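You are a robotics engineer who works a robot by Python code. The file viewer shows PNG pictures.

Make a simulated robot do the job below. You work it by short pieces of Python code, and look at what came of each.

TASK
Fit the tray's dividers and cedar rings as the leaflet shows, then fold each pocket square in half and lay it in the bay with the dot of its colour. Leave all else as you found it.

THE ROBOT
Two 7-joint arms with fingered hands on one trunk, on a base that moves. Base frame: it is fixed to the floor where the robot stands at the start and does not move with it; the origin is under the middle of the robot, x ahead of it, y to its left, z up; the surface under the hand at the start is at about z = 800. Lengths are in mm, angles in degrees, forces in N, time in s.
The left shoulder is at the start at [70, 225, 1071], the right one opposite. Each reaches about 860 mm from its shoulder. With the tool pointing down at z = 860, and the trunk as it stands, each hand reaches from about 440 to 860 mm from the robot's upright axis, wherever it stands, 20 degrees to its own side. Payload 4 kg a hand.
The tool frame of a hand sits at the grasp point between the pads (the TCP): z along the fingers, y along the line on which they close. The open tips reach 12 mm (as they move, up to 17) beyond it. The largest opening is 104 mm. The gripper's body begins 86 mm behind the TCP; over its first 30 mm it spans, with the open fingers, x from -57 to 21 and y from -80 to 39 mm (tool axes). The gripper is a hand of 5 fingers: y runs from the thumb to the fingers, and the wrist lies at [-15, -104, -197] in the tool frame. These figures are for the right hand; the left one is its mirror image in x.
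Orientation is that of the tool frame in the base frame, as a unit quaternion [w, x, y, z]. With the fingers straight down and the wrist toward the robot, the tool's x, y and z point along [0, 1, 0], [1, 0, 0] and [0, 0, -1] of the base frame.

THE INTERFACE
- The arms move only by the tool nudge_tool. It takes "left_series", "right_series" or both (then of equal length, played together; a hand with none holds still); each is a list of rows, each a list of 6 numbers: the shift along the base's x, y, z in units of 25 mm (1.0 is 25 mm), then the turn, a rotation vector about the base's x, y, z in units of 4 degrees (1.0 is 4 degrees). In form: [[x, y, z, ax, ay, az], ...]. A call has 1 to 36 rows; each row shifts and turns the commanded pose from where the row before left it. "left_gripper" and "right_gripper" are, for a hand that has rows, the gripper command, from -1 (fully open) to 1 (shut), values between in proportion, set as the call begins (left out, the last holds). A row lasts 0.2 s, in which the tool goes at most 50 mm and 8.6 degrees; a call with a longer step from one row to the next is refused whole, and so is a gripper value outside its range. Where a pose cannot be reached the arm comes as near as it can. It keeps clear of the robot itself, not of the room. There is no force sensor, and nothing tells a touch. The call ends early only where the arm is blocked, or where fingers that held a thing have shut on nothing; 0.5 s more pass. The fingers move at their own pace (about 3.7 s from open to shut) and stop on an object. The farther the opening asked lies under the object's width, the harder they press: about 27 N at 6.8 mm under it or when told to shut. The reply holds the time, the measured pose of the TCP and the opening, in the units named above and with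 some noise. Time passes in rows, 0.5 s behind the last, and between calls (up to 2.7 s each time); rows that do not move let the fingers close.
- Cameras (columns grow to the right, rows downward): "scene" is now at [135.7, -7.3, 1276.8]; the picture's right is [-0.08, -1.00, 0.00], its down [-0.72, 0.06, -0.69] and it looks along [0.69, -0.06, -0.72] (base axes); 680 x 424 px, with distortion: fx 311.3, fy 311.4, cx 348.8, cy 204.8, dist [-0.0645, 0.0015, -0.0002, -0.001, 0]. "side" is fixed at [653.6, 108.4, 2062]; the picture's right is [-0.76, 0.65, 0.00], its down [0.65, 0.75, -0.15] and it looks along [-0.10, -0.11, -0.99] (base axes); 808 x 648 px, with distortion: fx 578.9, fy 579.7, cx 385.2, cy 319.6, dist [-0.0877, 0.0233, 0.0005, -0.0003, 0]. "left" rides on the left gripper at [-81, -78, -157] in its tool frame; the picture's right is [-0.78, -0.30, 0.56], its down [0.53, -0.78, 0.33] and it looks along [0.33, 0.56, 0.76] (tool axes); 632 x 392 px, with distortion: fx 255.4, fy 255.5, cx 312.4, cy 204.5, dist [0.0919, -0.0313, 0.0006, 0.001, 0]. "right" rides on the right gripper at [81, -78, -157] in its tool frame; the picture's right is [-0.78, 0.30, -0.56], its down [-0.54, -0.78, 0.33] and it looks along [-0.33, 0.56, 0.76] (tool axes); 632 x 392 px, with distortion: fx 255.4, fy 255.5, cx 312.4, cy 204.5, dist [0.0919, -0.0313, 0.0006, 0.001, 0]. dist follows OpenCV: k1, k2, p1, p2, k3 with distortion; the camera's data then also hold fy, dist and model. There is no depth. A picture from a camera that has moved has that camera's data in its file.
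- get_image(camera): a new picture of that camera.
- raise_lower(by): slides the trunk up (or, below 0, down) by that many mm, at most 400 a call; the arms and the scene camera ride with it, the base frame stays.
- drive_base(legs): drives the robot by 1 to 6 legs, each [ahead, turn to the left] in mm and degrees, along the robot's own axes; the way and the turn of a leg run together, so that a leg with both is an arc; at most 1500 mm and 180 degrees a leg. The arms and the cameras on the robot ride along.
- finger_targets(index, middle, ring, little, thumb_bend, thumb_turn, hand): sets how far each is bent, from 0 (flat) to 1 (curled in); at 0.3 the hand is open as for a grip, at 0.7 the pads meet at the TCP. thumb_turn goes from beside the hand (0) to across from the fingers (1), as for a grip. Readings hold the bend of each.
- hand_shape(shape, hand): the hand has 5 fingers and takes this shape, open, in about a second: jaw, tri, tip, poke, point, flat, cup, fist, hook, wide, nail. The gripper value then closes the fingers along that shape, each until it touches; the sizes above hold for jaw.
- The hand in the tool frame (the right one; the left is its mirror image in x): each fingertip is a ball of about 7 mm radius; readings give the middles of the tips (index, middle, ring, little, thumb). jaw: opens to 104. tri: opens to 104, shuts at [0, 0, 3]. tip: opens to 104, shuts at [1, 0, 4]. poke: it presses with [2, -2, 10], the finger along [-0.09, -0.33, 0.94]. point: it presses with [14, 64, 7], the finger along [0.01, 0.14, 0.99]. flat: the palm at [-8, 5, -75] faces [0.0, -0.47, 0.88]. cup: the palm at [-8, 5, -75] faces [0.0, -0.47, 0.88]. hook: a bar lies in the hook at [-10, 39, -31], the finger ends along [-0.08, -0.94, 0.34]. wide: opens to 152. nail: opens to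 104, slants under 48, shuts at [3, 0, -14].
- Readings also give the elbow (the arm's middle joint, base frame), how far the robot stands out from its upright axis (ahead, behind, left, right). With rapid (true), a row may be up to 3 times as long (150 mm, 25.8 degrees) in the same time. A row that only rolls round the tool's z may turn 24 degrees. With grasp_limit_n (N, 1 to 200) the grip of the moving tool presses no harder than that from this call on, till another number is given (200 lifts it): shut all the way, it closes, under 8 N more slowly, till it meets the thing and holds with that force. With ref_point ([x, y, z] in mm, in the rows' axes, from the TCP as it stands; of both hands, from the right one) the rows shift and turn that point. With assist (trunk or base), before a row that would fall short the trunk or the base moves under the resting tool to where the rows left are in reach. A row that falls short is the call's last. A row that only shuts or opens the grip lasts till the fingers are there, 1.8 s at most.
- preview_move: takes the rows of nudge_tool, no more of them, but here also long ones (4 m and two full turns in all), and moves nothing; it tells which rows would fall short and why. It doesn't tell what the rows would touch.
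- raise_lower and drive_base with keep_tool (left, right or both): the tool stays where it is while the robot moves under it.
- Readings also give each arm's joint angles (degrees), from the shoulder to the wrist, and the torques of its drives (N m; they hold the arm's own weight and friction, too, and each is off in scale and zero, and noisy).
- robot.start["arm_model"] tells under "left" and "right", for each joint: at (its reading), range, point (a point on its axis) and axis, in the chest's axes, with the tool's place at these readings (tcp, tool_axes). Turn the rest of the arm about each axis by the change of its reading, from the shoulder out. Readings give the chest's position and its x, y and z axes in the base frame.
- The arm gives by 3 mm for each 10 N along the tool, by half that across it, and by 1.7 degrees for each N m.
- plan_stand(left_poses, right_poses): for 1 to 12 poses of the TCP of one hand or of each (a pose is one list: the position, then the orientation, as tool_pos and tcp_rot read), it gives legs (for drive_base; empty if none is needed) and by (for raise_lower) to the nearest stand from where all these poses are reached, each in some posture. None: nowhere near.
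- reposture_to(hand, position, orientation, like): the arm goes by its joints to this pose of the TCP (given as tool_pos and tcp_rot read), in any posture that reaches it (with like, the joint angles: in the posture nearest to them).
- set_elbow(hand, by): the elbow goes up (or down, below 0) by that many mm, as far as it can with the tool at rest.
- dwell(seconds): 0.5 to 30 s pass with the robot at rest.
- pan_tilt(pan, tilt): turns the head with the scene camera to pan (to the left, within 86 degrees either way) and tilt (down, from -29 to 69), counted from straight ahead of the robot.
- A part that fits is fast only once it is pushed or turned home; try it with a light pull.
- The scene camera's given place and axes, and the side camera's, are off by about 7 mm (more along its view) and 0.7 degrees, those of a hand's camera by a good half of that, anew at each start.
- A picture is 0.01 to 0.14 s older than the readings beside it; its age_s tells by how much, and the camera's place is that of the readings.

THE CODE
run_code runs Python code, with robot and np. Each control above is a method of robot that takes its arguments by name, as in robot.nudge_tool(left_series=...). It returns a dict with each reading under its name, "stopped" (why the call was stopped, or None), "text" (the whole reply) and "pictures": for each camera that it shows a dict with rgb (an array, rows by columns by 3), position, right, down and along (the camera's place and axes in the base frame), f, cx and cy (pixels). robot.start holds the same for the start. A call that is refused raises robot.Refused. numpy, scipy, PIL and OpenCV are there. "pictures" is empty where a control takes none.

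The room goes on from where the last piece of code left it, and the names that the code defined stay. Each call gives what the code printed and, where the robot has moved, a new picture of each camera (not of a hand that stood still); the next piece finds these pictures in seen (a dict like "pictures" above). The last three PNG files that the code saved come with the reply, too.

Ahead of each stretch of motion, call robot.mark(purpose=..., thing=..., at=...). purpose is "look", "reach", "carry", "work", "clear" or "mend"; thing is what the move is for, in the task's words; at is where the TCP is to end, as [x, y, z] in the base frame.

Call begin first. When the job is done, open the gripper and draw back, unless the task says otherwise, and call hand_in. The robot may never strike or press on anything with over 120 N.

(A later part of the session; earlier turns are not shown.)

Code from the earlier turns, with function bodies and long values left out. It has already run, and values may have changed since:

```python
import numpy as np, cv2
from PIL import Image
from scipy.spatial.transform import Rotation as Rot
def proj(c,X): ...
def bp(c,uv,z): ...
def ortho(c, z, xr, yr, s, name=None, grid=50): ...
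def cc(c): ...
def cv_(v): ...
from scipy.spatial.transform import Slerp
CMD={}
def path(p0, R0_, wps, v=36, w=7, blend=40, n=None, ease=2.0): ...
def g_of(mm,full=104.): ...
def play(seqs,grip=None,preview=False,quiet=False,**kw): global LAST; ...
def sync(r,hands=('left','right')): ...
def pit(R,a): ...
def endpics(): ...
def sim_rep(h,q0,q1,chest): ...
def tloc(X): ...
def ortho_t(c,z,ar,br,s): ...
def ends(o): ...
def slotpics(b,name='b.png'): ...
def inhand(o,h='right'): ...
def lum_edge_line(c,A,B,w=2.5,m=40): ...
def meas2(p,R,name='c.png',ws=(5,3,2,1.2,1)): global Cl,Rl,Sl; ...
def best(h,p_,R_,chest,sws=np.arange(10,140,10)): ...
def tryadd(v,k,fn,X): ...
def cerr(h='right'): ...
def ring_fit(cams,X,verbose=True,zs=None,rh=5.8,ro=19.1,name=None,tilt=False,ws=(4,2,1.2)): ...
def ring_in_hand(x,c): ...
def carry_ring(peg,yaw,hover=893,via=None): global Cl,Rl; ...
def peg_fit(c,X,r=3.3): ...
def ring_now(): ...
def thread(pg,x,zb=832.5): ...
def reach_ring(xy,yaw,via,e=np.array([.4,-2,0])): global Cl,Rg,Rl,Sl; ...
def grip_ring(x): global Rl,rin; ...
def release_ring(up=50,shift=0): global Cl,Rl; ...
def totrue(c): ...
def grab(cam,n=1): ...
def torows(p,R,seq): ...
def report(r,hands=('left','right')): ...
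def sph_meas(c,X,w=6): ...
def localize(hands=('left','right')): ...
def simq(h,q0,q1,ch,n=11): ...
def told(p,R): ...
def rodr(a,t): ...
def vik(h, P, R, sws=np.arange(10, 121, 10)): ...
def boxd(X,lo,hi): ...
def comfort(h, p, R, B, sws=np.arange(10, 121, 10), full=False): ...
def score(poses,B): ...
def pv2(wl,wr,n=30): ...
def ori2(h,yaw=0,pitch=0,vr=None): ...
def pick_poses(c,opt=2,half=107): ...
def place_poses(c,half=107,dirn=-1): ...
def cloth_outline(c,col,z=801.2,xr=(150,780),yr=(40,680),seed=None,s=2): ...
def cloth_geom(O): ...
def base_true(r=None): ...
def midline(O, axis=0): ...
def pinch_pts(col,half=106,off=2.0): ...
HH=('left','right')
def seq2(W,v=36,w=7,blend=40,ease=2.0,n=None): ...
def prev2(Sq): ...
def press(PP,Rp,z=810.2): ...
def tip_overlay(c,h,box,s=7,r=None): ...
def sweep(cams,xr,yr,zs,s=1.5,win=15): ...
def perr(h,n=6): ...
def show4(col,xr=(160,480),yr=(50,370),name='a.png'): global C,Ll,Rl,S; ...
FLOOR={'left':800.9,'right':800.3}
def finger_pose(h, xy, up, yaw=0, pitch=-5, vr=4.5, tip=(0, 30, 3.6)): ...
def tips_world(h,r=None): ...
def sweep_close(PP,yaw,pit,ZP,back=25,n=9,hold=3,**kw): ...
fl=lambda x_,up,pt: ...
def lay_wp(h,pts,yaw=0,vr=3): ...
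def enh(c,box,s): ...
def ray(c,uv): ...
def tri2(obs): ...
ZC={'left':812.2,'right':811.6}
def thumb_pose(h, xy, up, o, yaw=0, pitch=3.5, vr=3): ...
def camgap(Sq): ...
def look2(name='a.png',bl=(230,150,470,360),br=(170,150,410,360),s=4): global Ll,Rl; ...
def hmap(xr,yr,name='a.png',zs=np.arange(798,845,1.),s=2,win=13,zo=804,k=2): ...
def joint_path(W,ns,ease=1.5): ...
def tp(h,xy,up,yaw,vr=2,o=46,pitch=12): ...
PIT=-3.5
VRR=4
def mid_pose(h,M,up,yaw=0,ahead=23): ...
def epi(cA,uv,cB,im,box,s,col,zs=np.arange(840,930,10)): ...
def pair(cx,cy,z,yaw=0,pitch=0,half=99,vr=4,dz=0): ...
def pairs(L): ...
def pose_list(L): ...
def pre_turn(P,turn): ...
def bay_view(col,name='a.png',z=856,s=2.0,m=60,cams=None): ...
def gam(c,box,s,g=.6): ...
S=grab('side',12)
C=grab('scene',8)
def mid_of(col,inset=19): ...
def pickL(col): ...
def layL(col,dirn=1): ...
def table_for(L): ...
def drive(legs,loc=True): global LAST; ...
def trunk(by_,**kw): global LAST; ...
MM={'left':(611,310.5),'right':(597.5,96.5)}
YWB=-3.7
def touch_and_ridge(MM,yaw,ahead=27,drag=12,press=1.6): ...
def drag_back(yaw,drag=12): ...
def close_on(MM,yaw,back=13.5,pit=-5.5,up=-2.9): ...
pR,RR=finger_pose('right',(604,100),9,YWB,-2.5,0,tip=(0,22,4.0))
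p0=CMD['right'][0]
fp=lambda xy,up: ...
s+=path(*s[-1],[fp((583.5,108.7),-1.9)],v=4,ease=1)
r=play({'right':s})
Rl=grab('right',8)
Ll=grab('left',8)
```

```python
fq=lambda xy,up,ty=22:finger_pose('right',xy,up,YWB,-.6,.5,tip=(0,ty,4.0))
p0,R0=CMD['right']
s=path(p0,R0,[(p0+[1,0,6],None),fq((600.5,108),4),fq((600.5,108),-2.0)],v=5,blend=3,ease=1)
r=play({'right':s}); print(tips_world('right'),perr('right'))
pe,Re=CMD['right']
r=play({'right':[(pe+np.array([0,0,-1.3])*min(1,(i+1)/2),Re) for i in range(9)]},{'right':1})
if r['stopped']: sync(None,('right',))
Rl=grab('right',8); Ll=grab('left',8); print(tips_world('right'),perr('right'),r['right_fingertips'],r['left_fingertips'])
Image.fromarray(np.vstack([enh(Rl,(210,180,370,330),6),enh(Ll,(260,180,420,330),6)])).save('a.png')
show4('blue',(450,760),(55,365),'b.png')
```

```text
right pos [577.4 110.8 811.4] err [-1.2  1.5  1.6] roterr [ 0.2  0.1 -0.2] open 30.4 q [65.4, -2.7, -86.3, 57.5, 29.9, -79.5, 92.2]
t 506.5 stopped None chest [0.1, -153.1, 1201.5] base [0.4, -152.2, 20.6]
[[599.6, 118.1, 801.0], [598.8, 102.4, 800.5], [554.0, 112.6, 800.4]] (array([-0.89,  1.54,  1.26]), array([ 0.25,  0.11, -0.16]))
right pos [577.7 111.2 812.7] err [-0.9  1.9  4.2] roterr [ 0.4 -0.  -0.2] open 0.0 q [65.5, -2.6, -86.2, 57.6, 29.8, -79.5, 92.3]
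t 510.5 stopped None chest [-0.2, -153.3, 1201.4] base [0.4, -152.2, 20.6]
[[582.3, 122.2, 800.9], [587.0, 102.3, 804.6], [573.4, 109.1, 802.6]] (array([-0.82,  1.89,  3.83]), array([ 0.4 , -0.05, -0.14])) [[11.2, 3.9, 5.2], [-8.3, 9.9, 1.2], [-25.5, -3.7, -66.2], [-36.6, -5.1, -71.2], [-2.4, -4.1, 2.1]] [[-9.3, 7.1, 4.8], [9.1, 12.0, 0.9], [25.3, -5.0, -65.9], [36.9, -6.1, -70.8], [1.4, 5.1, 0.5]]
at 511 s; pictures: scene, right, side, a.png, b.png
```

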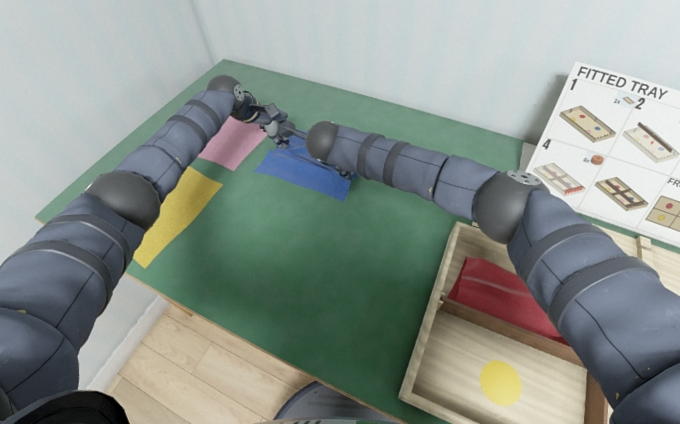

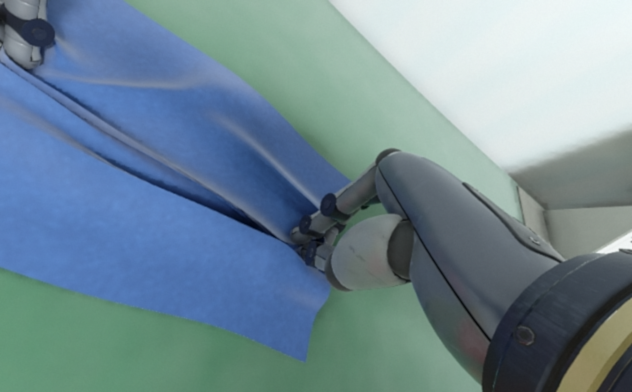

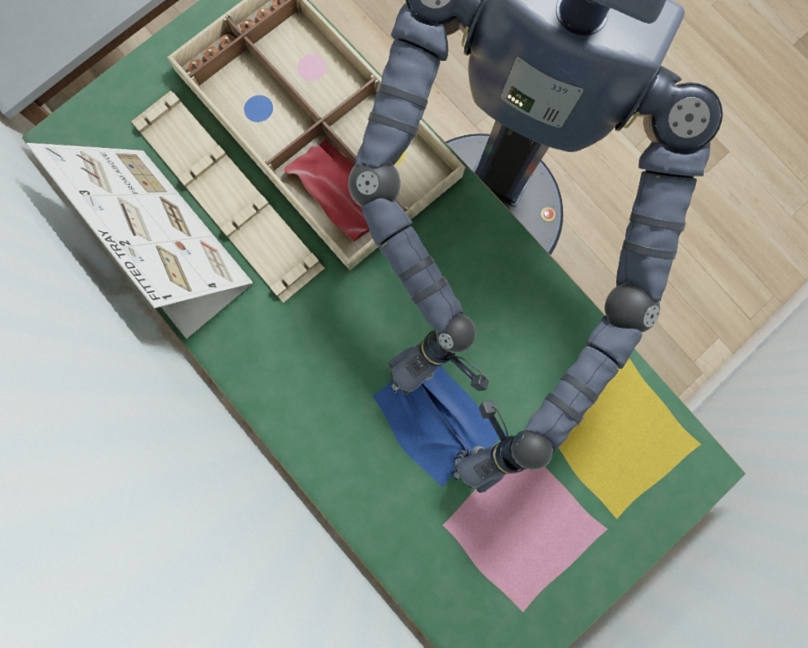

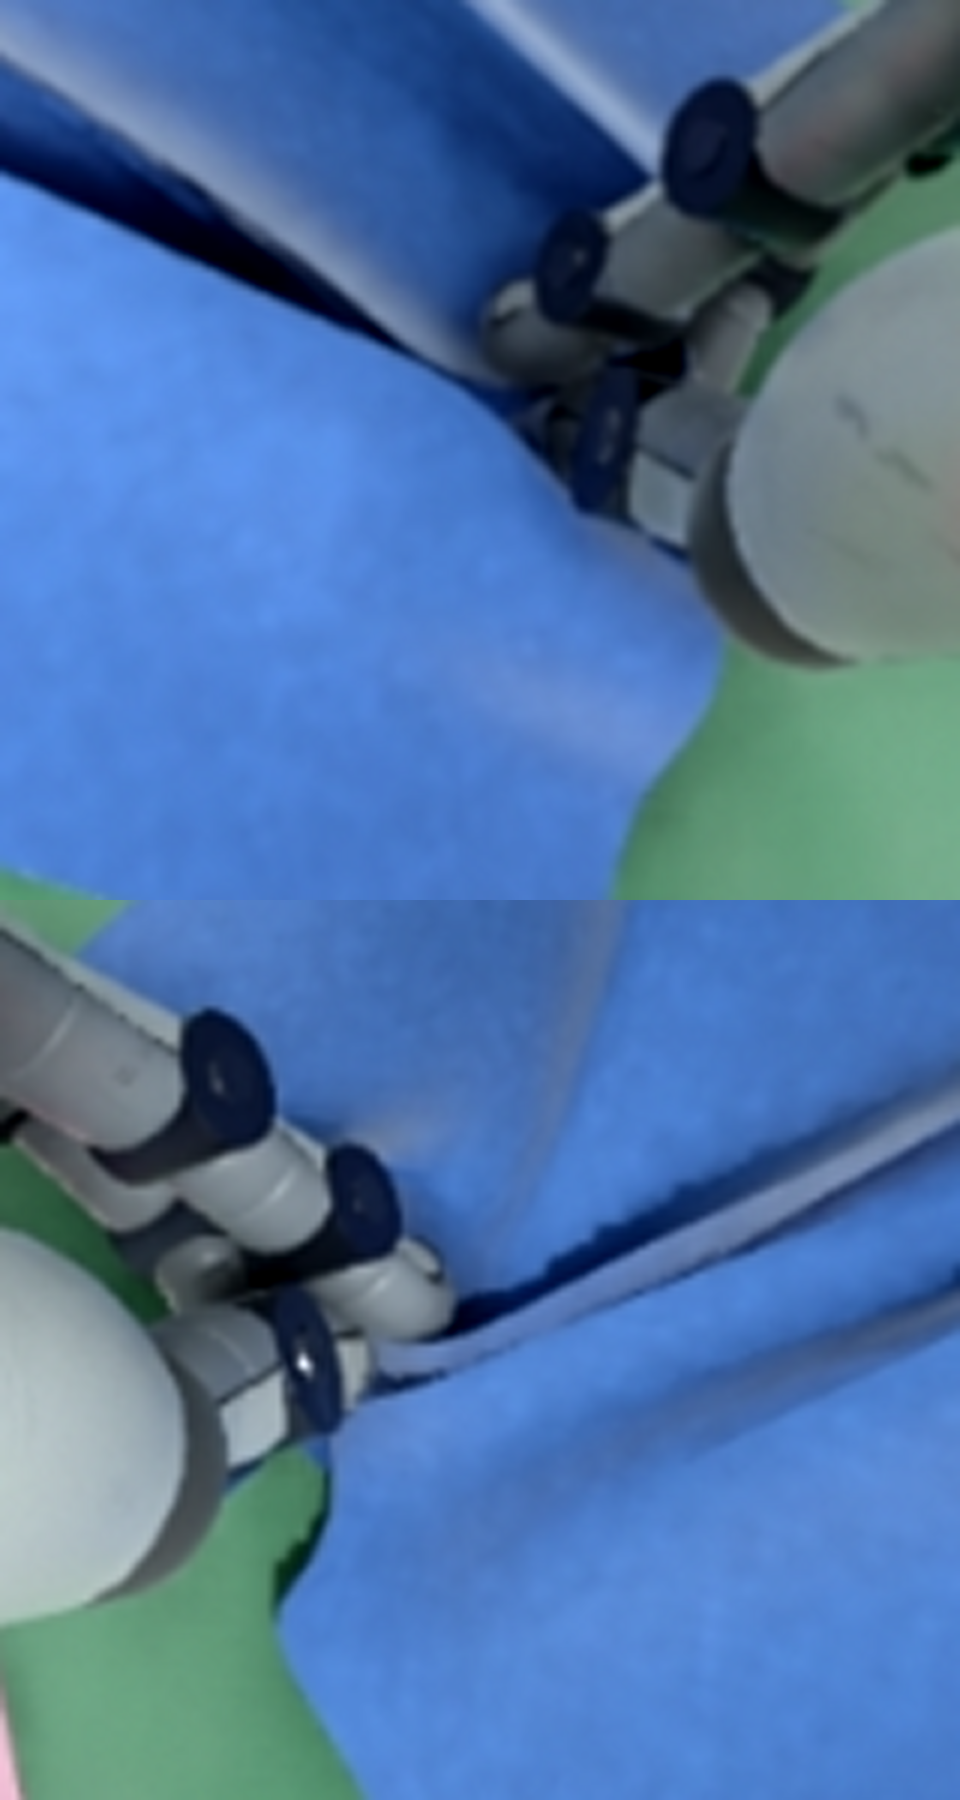

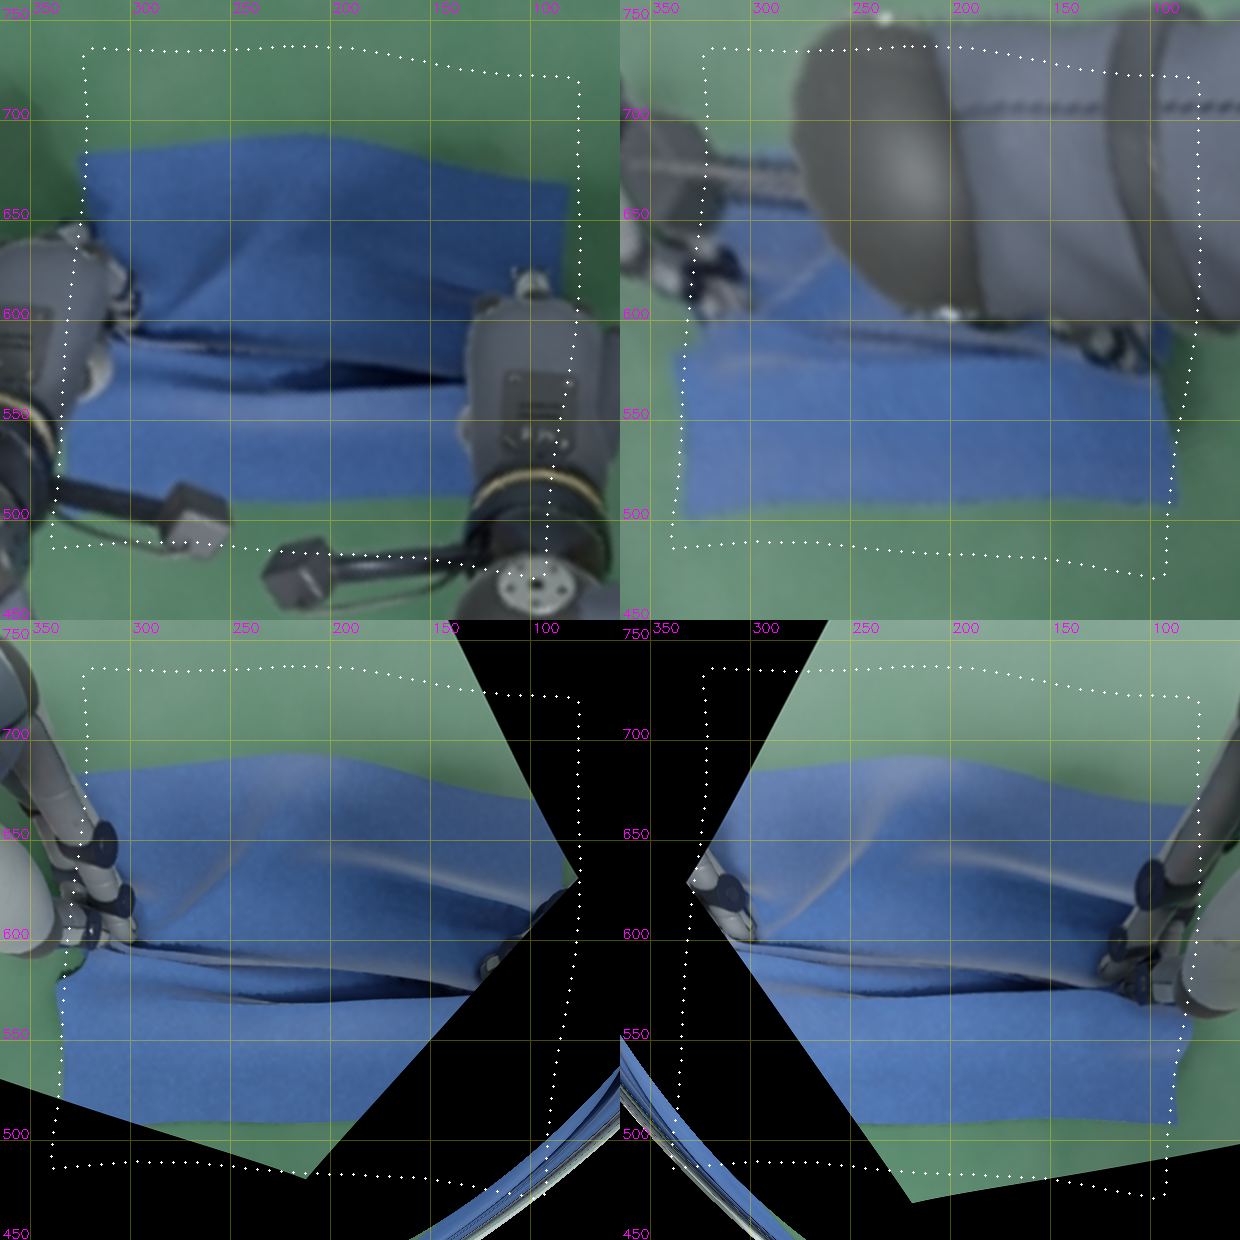

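```python
cl,cr=CMD['left'][0],CMD['right'][0]; c0=(cl+cr)/2; yw0=np.degrees(np.arctan2(-(cl-cr)[0],(cl-cr)[1])); print(c0,yw0,np.linalg.norm(cl-cr))
HF=97
L_=[pair(c0[0],c0[1],838,yw0,-2,99,3.5),pair(c0[0]-6,c0[1]-5,900,yw0+2,3,HF,5),pair(c0[0]-12,c0[1]-20,975,0,10,HF,5)]
Sq=joint_path(pairs(L_),[3,3,3]); print(camgap(Sq),prev2(Sq))
robot.mark(purpose='work',thing='blue pocket square',at=[575,190,975])
r=play(Sq); print(r['left_fingertips'],r['right_fingertips'])
def hang_look():
    global C,Ll,Rl,S
    C=grab('scene',4); Ll=grab('left',4); Rl=grab('right',4); S=grab('side',6)
    c=(CMD['left'][0]+CMD['right'][0])/2-[0,0,55]; out=[]
    for cam,w in ((C,85),(S,75)):
        u=proj(cc(cam),c)[0].astype(int); box=(max(u[0]-w,0),max(u[1]-w,0),u[0]+w,u[1]+w); print(cam['cam'],box); im=gam(cam,box,5,.8); out.append(np.pad(im,((0,850-im.shape[0]),(0,0),(0,0))))
    Image.fromarray(np.hstack(out)).save('a.png')
    Image.fromarray(np.vstack([Ll['rgb'],Rl['rgb']])).resize((1264,1568),Image.LANCZOS).save('b.png')
hang_look()
```

```text
[587.77662056 210.53460114 810.53432975] -5.191244970186514 203.17778279976017
[23, 21, 20, 21, 22, 23, 25, 25, 25, 25, 25] (11, 'every row is in reach')
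left pos [575.3 288.1 973.9] err [-0.5  0.6 -1.1] roterr [-0.2  0.1 -0.2] open 0.0 q [56.5, 37.3, -43.4, 81.3, 57.4, -60.7, 9.0]
right pos [575.1  94.1 974.8] err [-0.7  0.6 -0.2] roterr [ 0.2  0.3 -0. ] open 0.0 q [76.9, 8.0, -82.3, 85.6, 29.4, -93.9, 94.3]
t 513.8 stopped None chest [1.2, -152.5, 1200.9] base [0.4, -152.2, 20.6]
[[-9.3, 7.1, 4.8], [9.1, 12.0, 0.9], [25.3, -5.0, -65.9], [36.9, -6.1, -70.8], [1.1, 4.4, 0.7]] [[11.1, 1.6, 4.0], [-9.2, 10.5, 0.9], [-25.5, -3.7, -66.2], [-36.6, -5.1, -71.2], [-3.4, -2.9, 1.4]]
scene (227, 46, 397, 216)
side (367, 331, 517, 481)
at 524 s; pictures: scene, right, left, side, a.png, b.png
```

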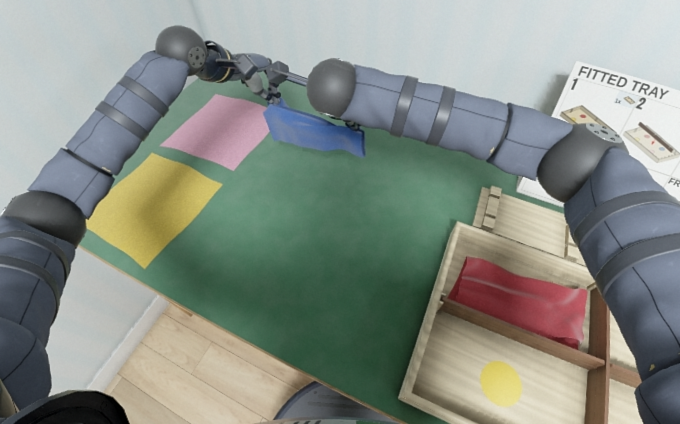

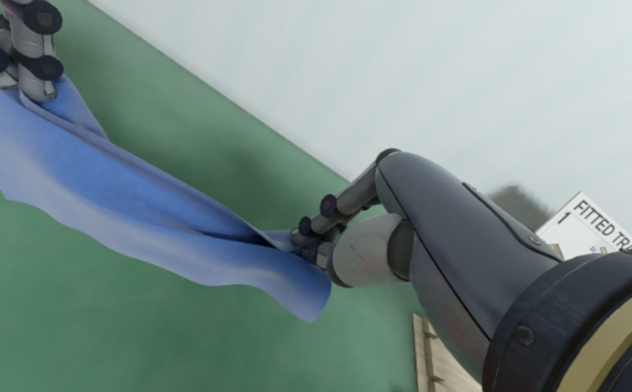

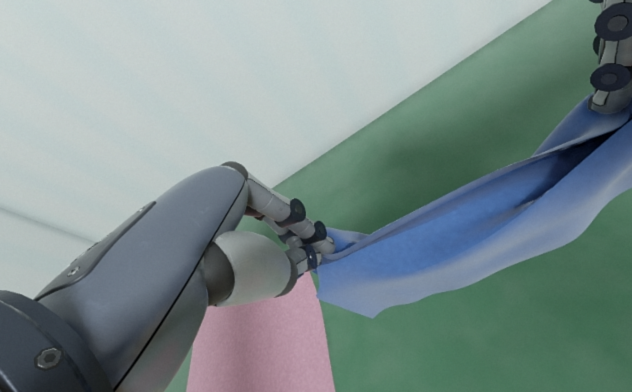

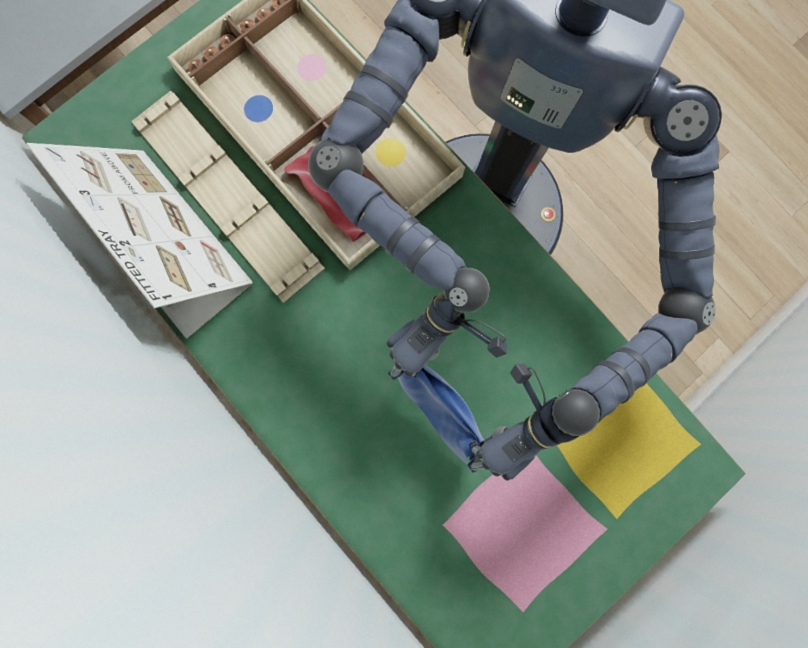

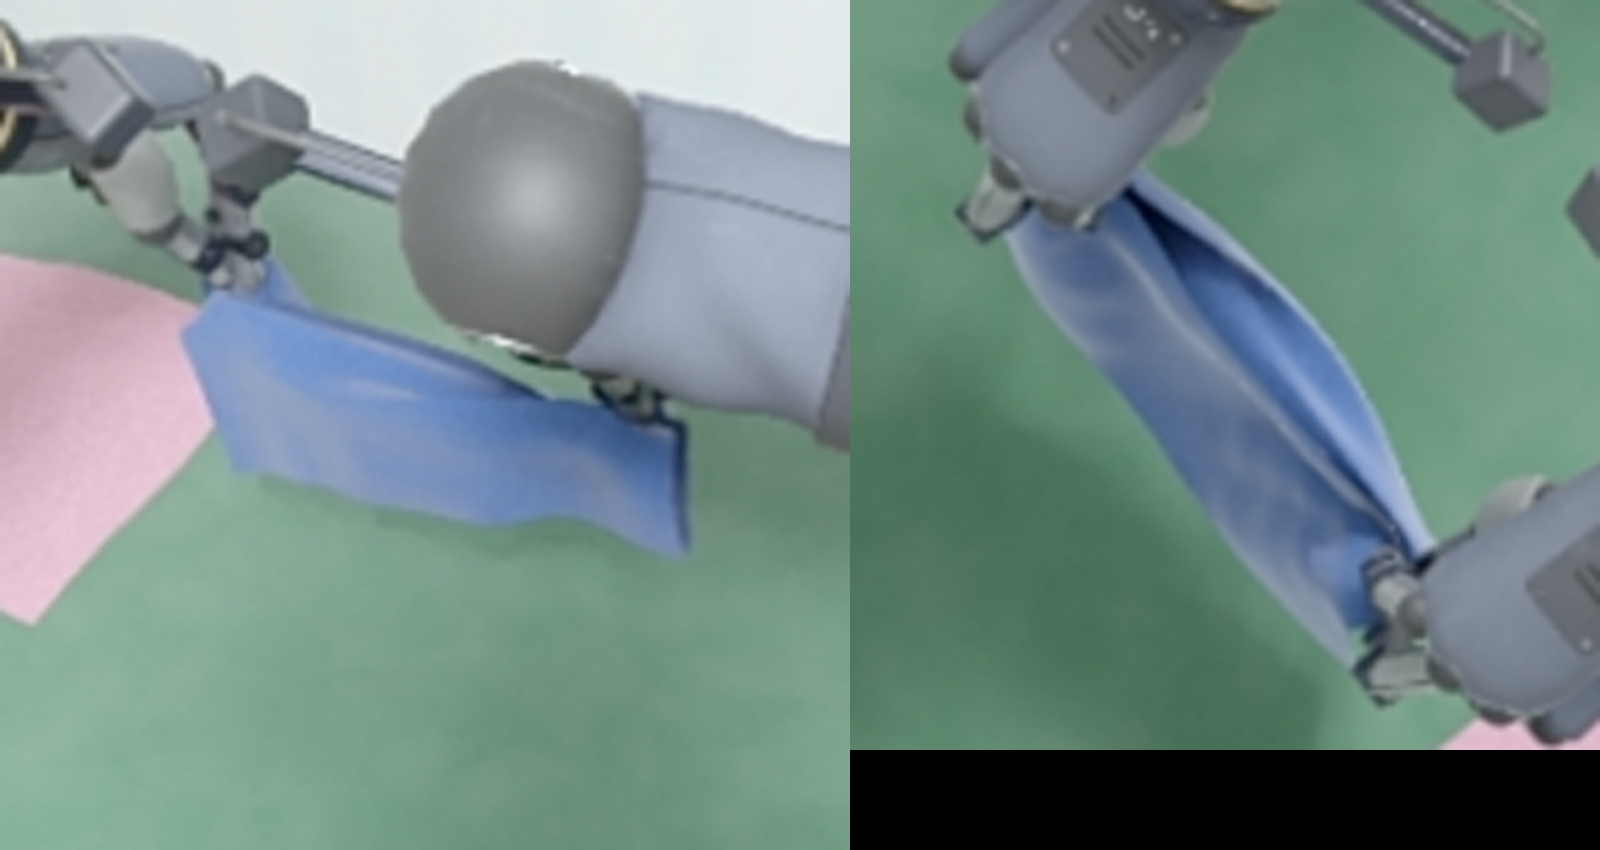

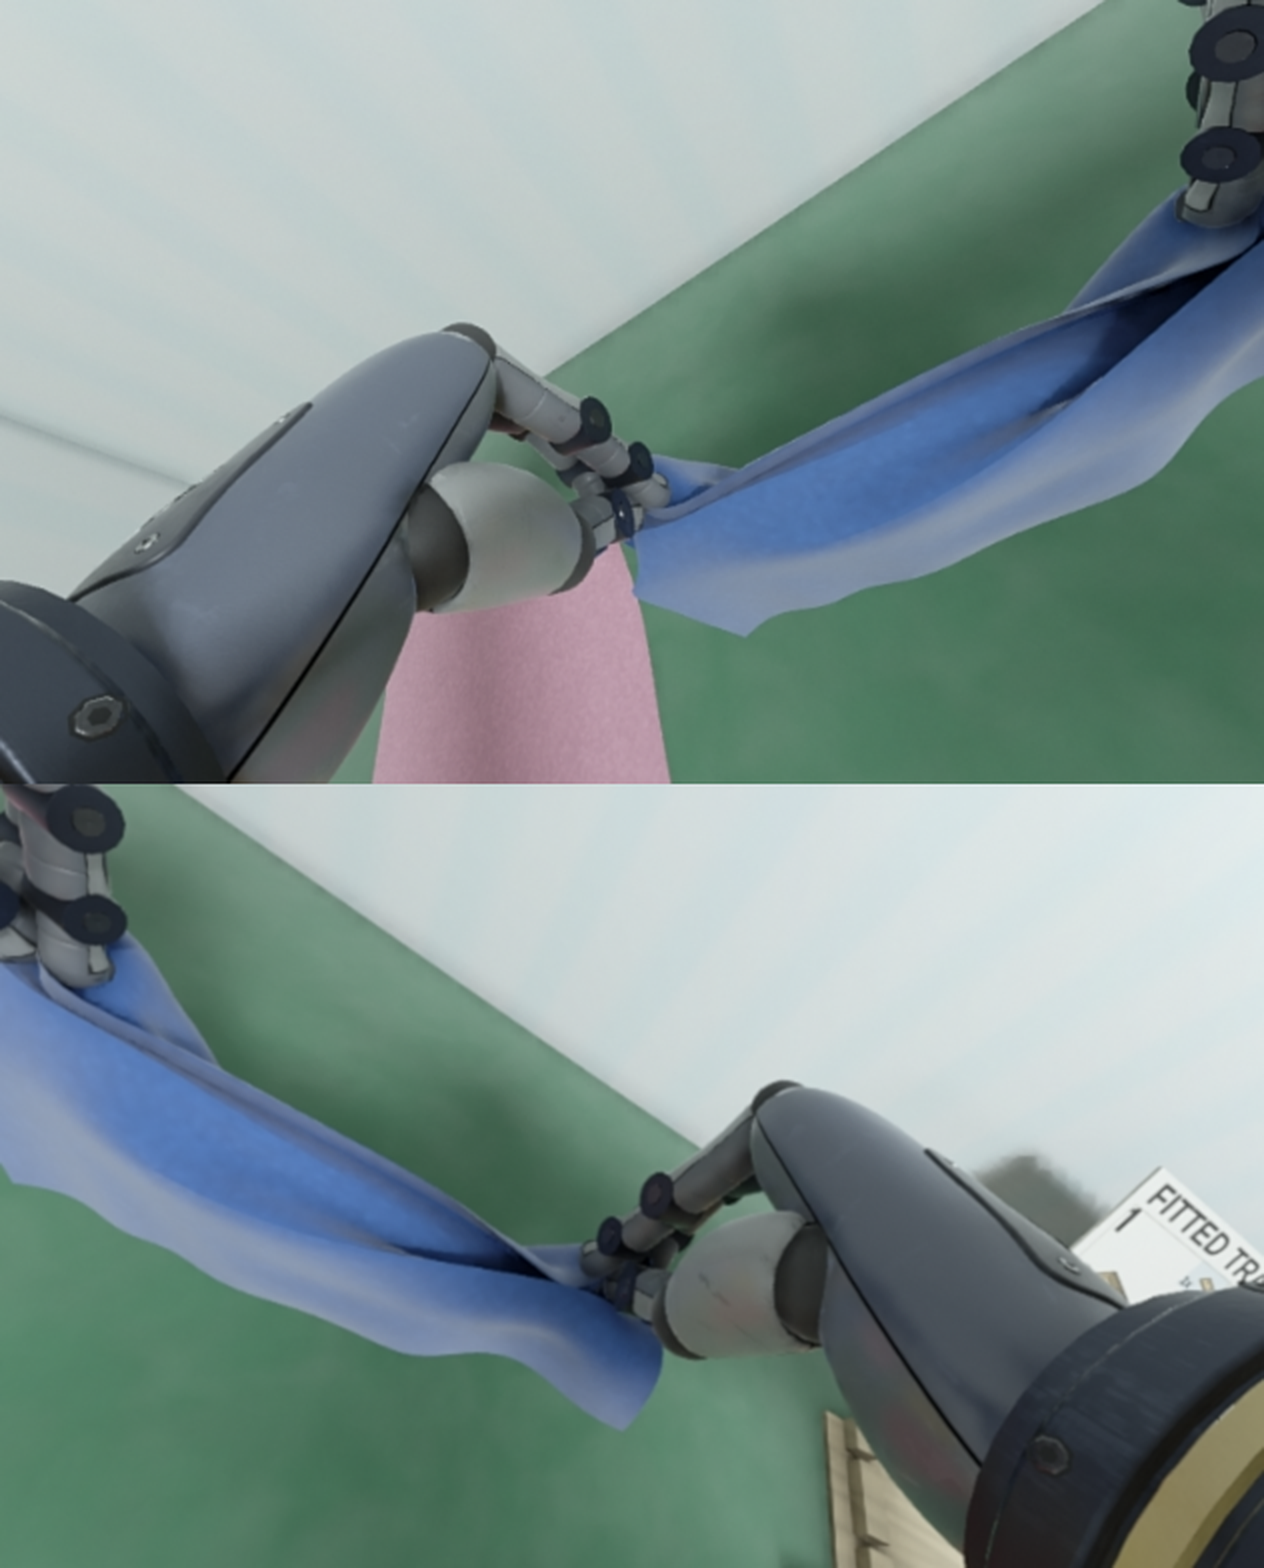

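```python
print('near left',tri2([(C,(273.8,140)),(Ll,(373.1,317.6)),(Rl,(6.6,199.6))]))
print('near right',tri2([(C,(363.6,157)),(Rl,(311.1,322.6))]))
for z in (860,875,890,905): print(z,'far left',bp(cc(S),(467,464.2),z).round(0),'far hem mid',bp(cc(S),(367+(1180-850)/5,331+475/5),z).round(0),'scene r',bp(cc(C),(365,155.8),z).round(0))
C=grab('scene',16);Rl=grab('right',12)
Image.fromarray(np.vstack([gam(C,(310,105,380,165),14,.8),gam(Rl,(250,210,348,330),10,.8)])).save('a.png')
```

```text
near left (array([556.8, 290.9, 873.9]), [0.5, 0.6, 0.9])
near right (array([543.5,  55.1, 927.3]), [0.1, 0.1])
860 far left [613. 316. 860.] far hem mid [614. 212. 860.] scene r [610.  76. 860.]
875 far left [613. 314. 875.] far hem mid [614. 211. 875.] scene r [596.  71. 875.]
890 far left [614. 311. 890.] far hem mid [615. 210. 890.] scene r [582.  66. 890.]
905 far left [614. 309. 905.] far hem mid [615. 208. 905.] scene r [568.  61. 905.]
at 542 s; pictures: none, as the robot has not moved
```

```python
C=grab('scene',10);Rl=grab('right',8);Ll=grab('left',8)
Image.fromarray(np.vstack([gam(C,(310,105,380,165),14,.8),gam(Rl,(250,210,348,330),10,.8)])).save('d.png')
Image.fromarray(gam(Ll,(500,50,632,230),7,.7)).save('e.png')
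```

```text
at 559 s; pictures: e.png
```

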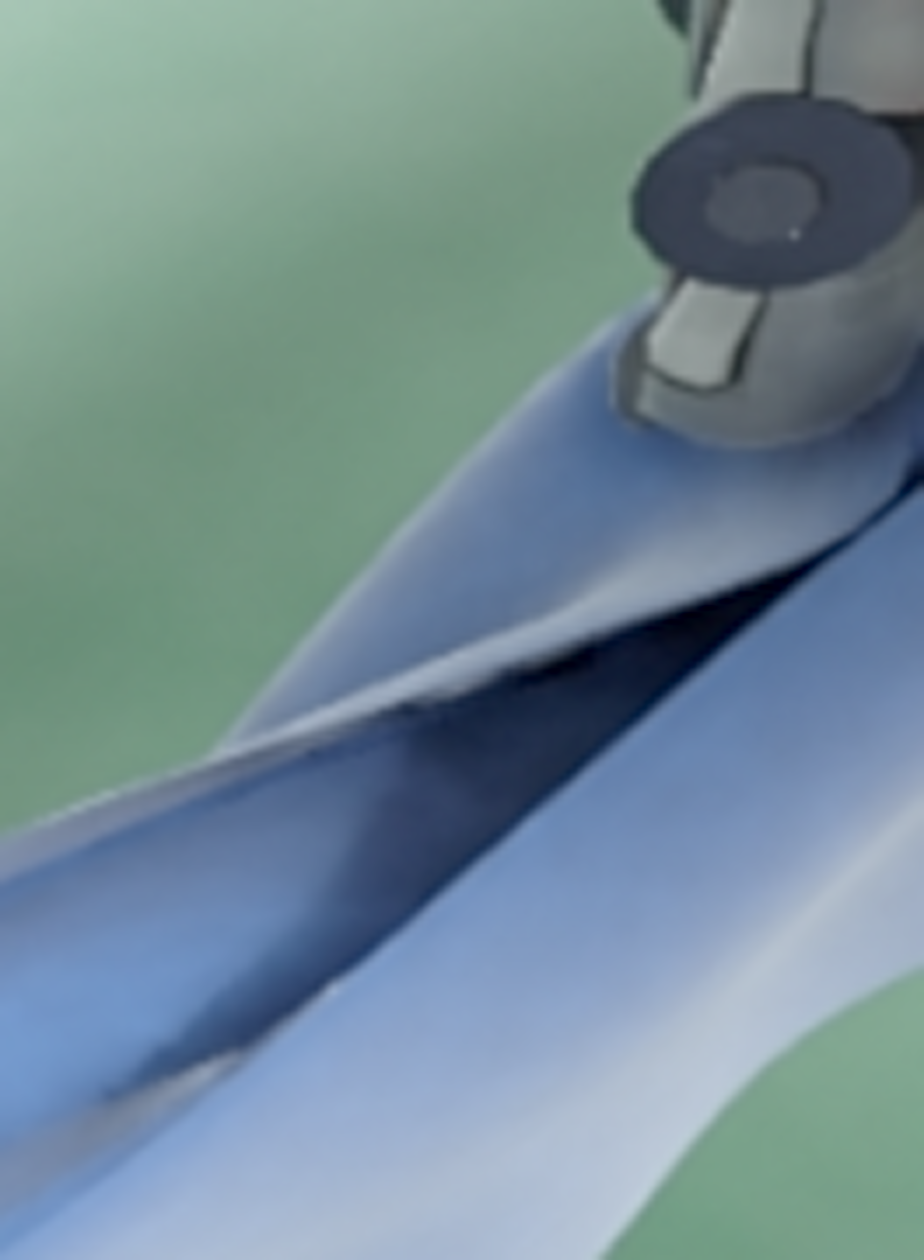

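```python
Image.fromarray(np.hstack([gam(C,(320,100,380,170),14,.8),gam(Rl,(260,225,345,323),10,.7)])).save('d.png')
```

```text
at 559 s; pictures: d.png
```

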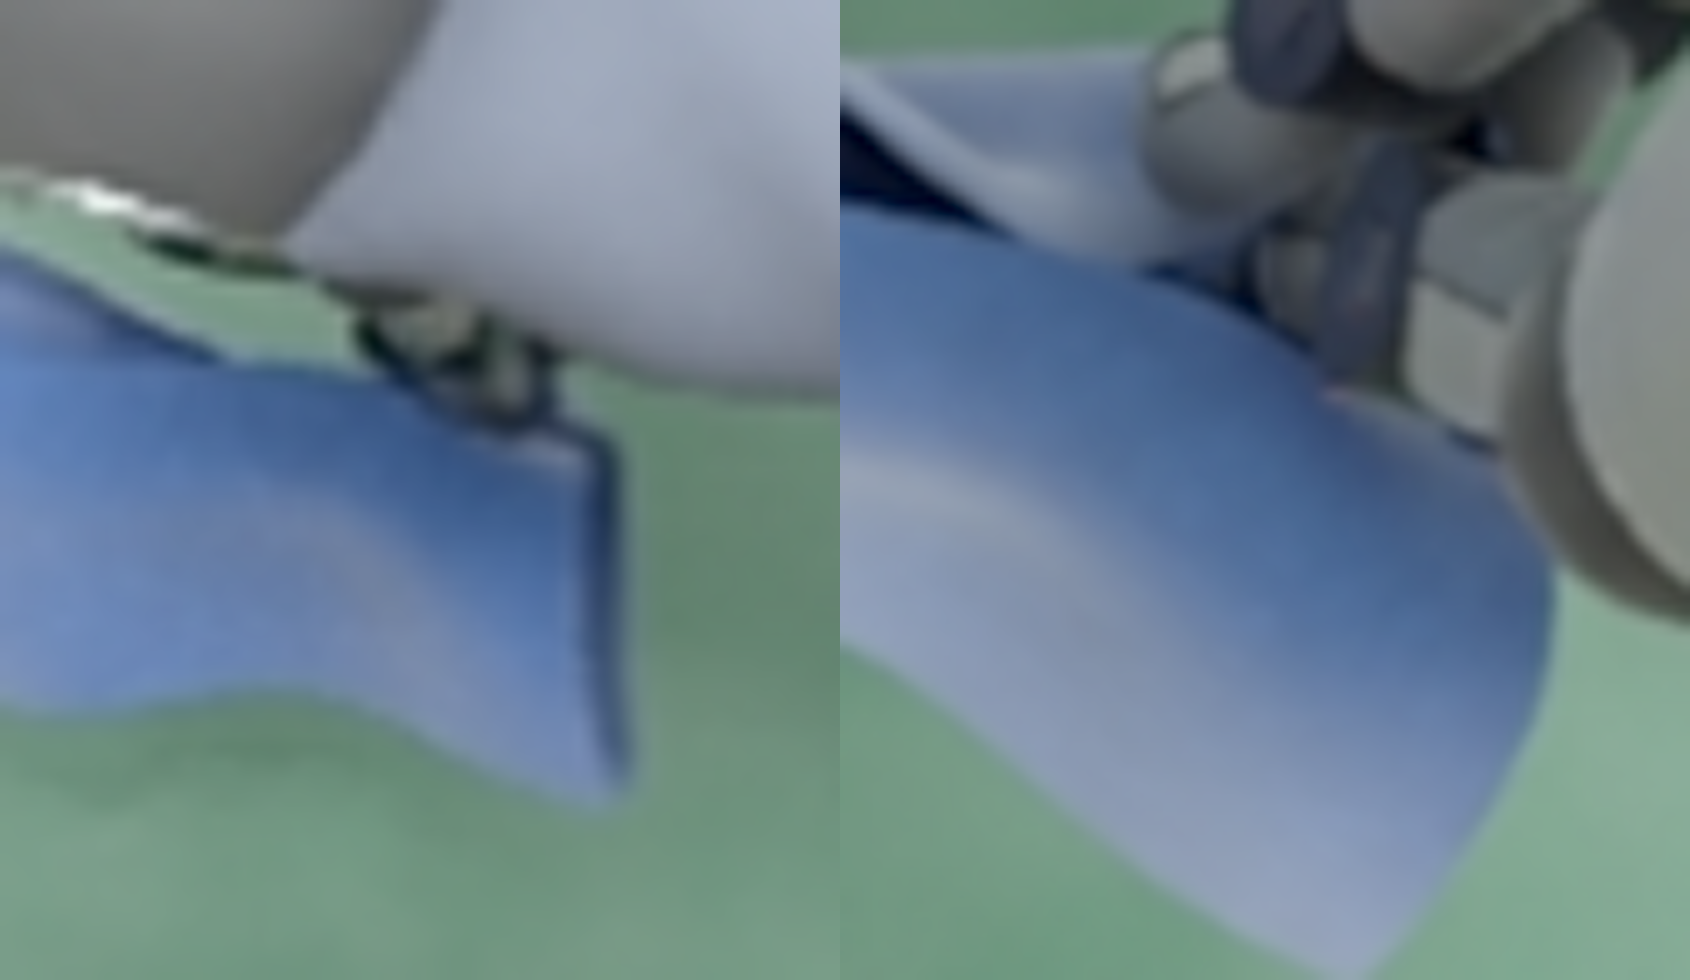

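```python
yc=165
L_=[pair(490,yc+8,930,0,5,HF,5),pair(472,yc,889,0,2,HF,5),pair(522,yc,880,0,0,HF,5),pair(578,yc,821,0,0,HF,5)]
Sq=joint_path(pairs(L_),[4,3,4,6]); print(camgap(Sq),prev2(Sq))
robot.mark(purpose='mend',thing='blue pocket square',at=[578,68,821])
r=play(Sq); print(r['left_fingertips'],r['right_fingertips'])
r=play({'right':[tuple(CMD['right'])]*4},{'right':g_of(27)}); print(r['right_fingertips'])
Ll=grab('left',4); Rl=grab('right',4); S=grab('side',4)
Image.fromarray(np.hstack([gam(Rl,(200,180,370,340),5,.8),gam(Ll,(472,40,632,200),5,.8)])).save('a.png')
Z,Q=hmap((450,630),(20,310),name='b.png',s=2,win=15,k=1.3,zo=803)
```

```text
[25, 25, 25, 25, 25, 25, 25, 25, 25, 25, 25, 25, 25, 25, 25, 25, 25, 25, 25] (19, 'every row is in reach')
left pos [578.  262.5 819.9] err [ 0.   0.5 -1.1] roterr [ 0.1  0.1 -0.2] open 0.0 q [50.5, 27.6, -48.8, 65.2, 52.9, -54.1, 4.6]
right pos [577.3  68.8 820.3] err [-0.7  0.8 -0.7] roterr [ 0.1  0.2 -0.2] open 0.0 q [64.7, 10.2, -86.4, 75.6, 28.8, -78.3, 94.7]
t 566.4 stopped None chest [1.1, -152.5, 1201.4] base [0.4, -152.2, 20.6]
[[-9.3, 7.1, 4.8], [9.1, 12.0, 0.9], [25.3, -5.0, -65.9], [36.9, -6.1, -70.8], [1.1, 4.4, 0.7]] [[11.1, 1.6, 4.0], [-10.2, 10.7, 1.9], [-25.5, -3.7, -66.2], [-36.6, -5.1, -71.2], [-3.4, -2.9, 1.4]]
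right pos [577.3  68.4 820.5] err [-0.7  0.4 -0.5] roterr [ 0.1  0.2 -0.2] open 23.5 q [64.7, 10.2, -86.4, 75.6, 28.8, -78.4, 94.8]
t 568.3 stopped None chest [1.1, -152.7, 1201.4] base [0.4, -152.2, 20.6]
[[7.9, 16.3, 3.5], [-8.6, 14.2, 2.7], [-25.3, -7.0, -59.2], [-36.3, -7.0, -64.5], [1.7, -12.0, 0.6]]
at 569 s; pictures: scene, right, left, side, a.png, b.png
```

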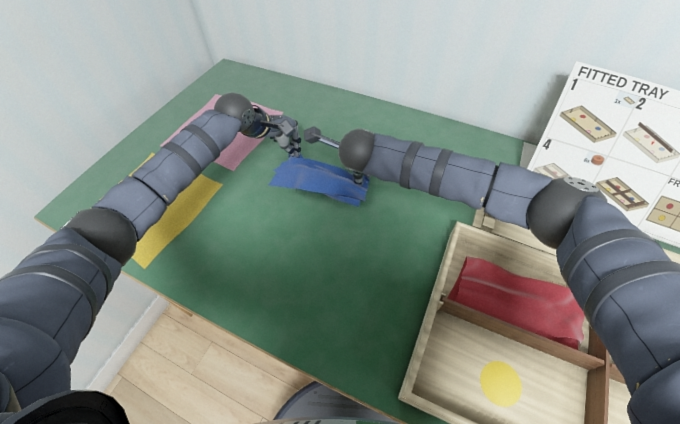

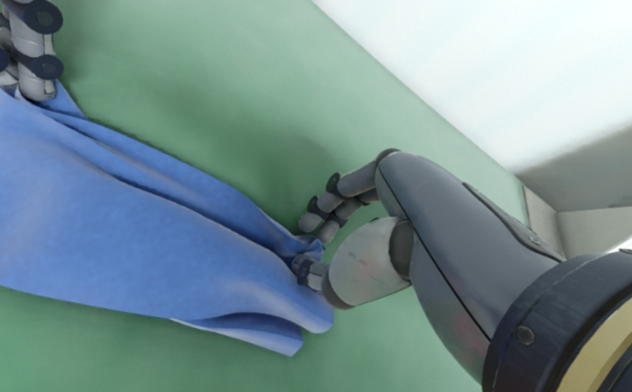

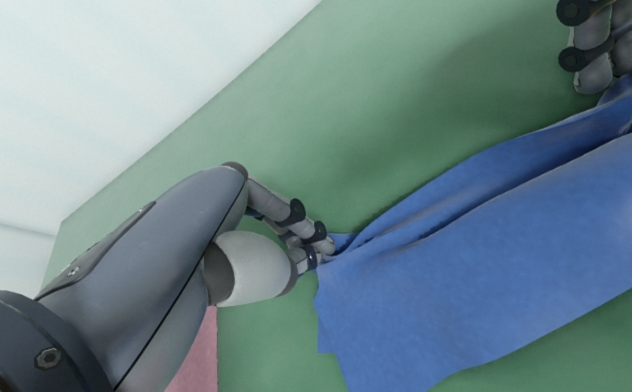

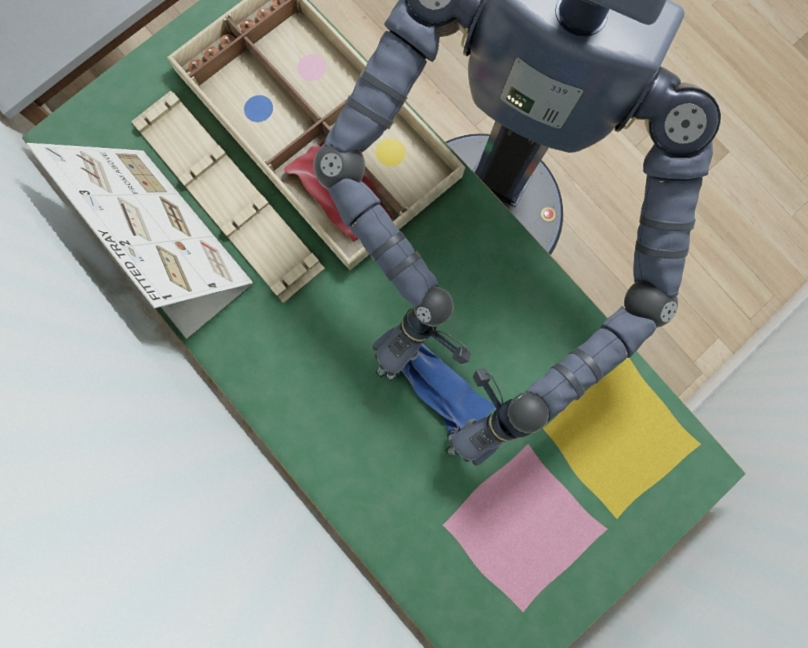

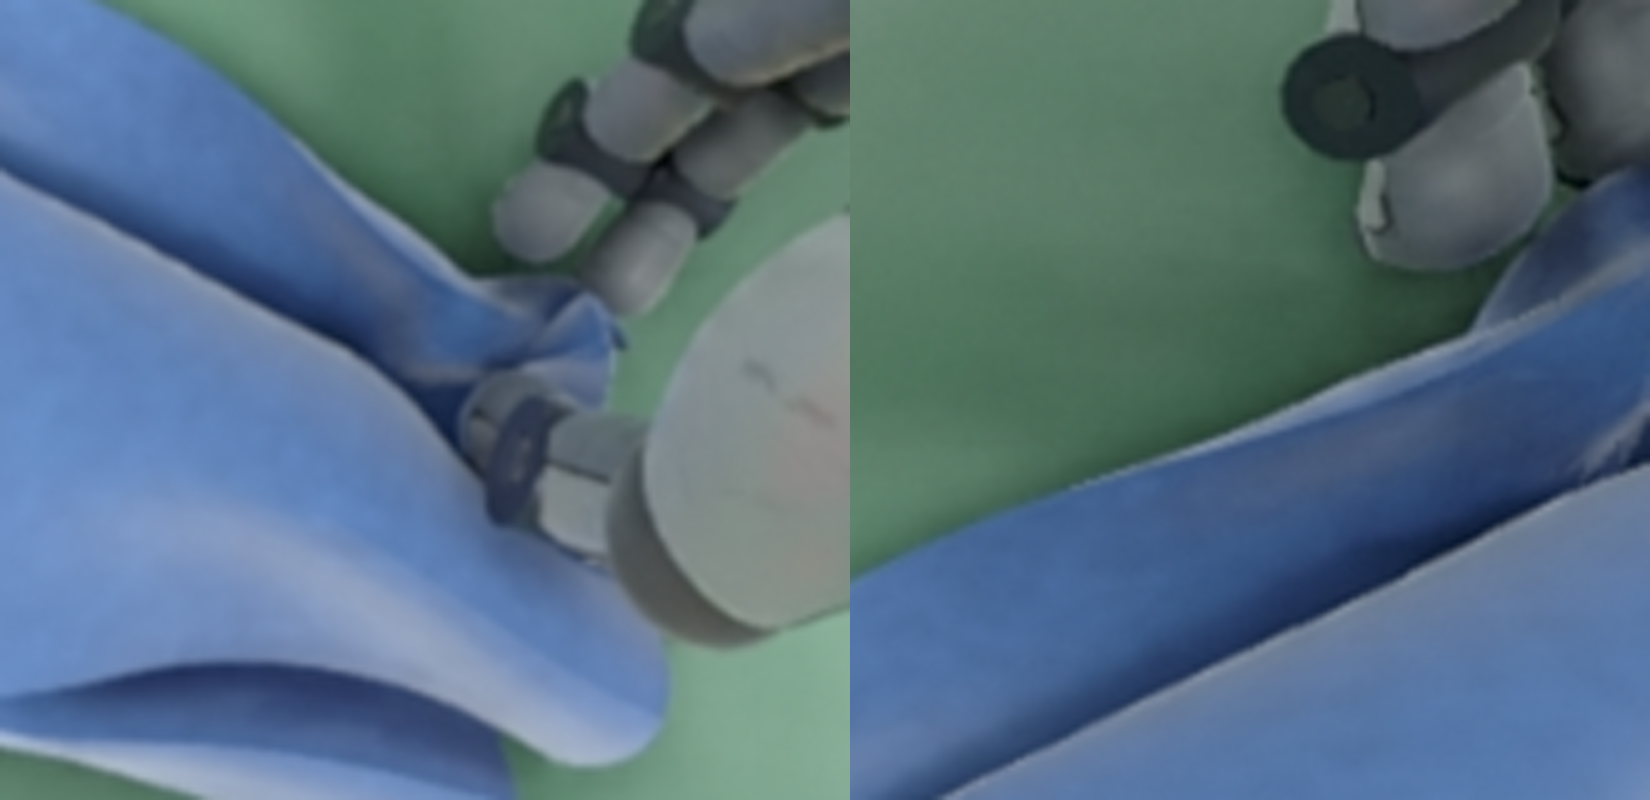

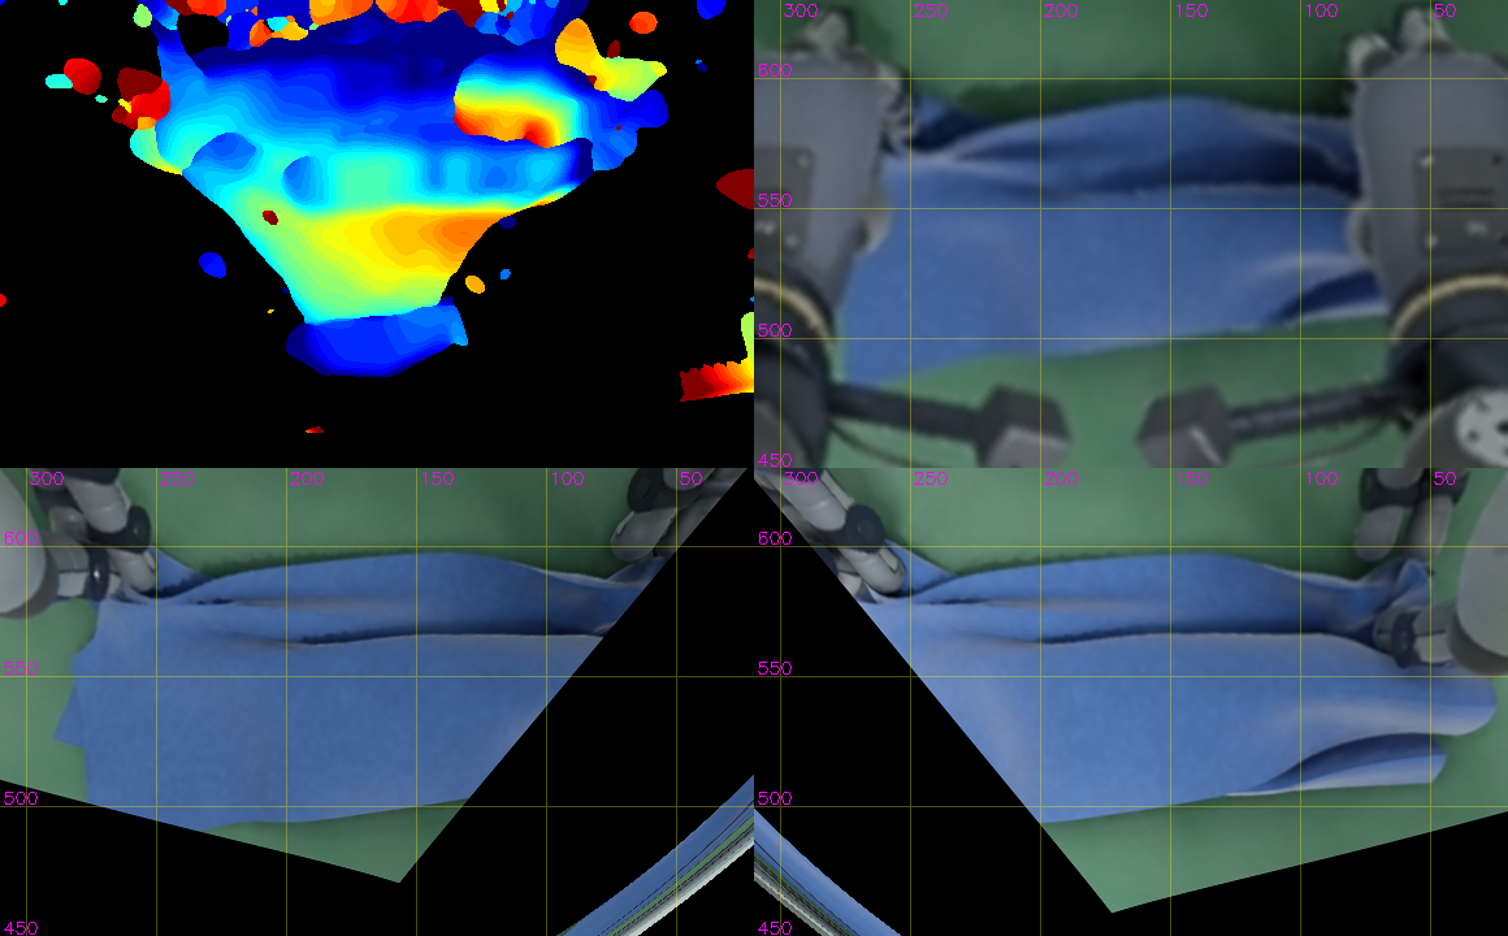

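```python
print(CMD, FLOOR, ZC, PIT, VRR)
print({h:tips_world(h) for h in HH})
```

```text
{'right': [array([578.,  68., 821.]), Rotation.from_matrix(array([[ 0.        ,  1.        ,  0.        ],
                            [ 0.9961947 ,  0.        ,  0.08715574],
                            [ 0.08715574,  0.        , -0.9961947 ]]))], 'left': [array([578., 262., 821.]), Rotation.from_matrix(array([[ 0.        ,  1.        ,  0.        ],
                            [ 0.9961947 ,  0.        , -0.08715574],
                            [-0.08715574,  0.        , -0.9961947 ]]))]} {'left': 800.9, 'right': 800.3} {'left': 812.2, 'right': 811.6} -3.5 4
{'left': [[584.8, 252.8, 809.1], [589.7, 271.5, 811.4], [582.1, 263.6, 811.0]], 'right': [[593.6, 76.6, 810.9], [591.4, 60.1, 810.3], [565.3, 70.2, 812.1]]}
at 569 s; pictures: none, as the robot has not moved
```

```python
S=grab('side',6); C=grab('scene',6); Ll=grab('left',6); Rl=grab('right',6)
Z,Q=hmap((470,640),(10,150),name='c.png',s=2.5,win=13,k=2,zo=808)
Image.fromarray(np.vstack([enh(Ll,(200,100,560,360),3),enh(Rl,(130,100,490,360),3)])).save('a.png')
show=ortho(cc(S),804,(460,660),(0,320),4); Image.fromarray(show).save('b.png')
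```

```text
at 569 s; pictures: c.png, a.png, b.png
```

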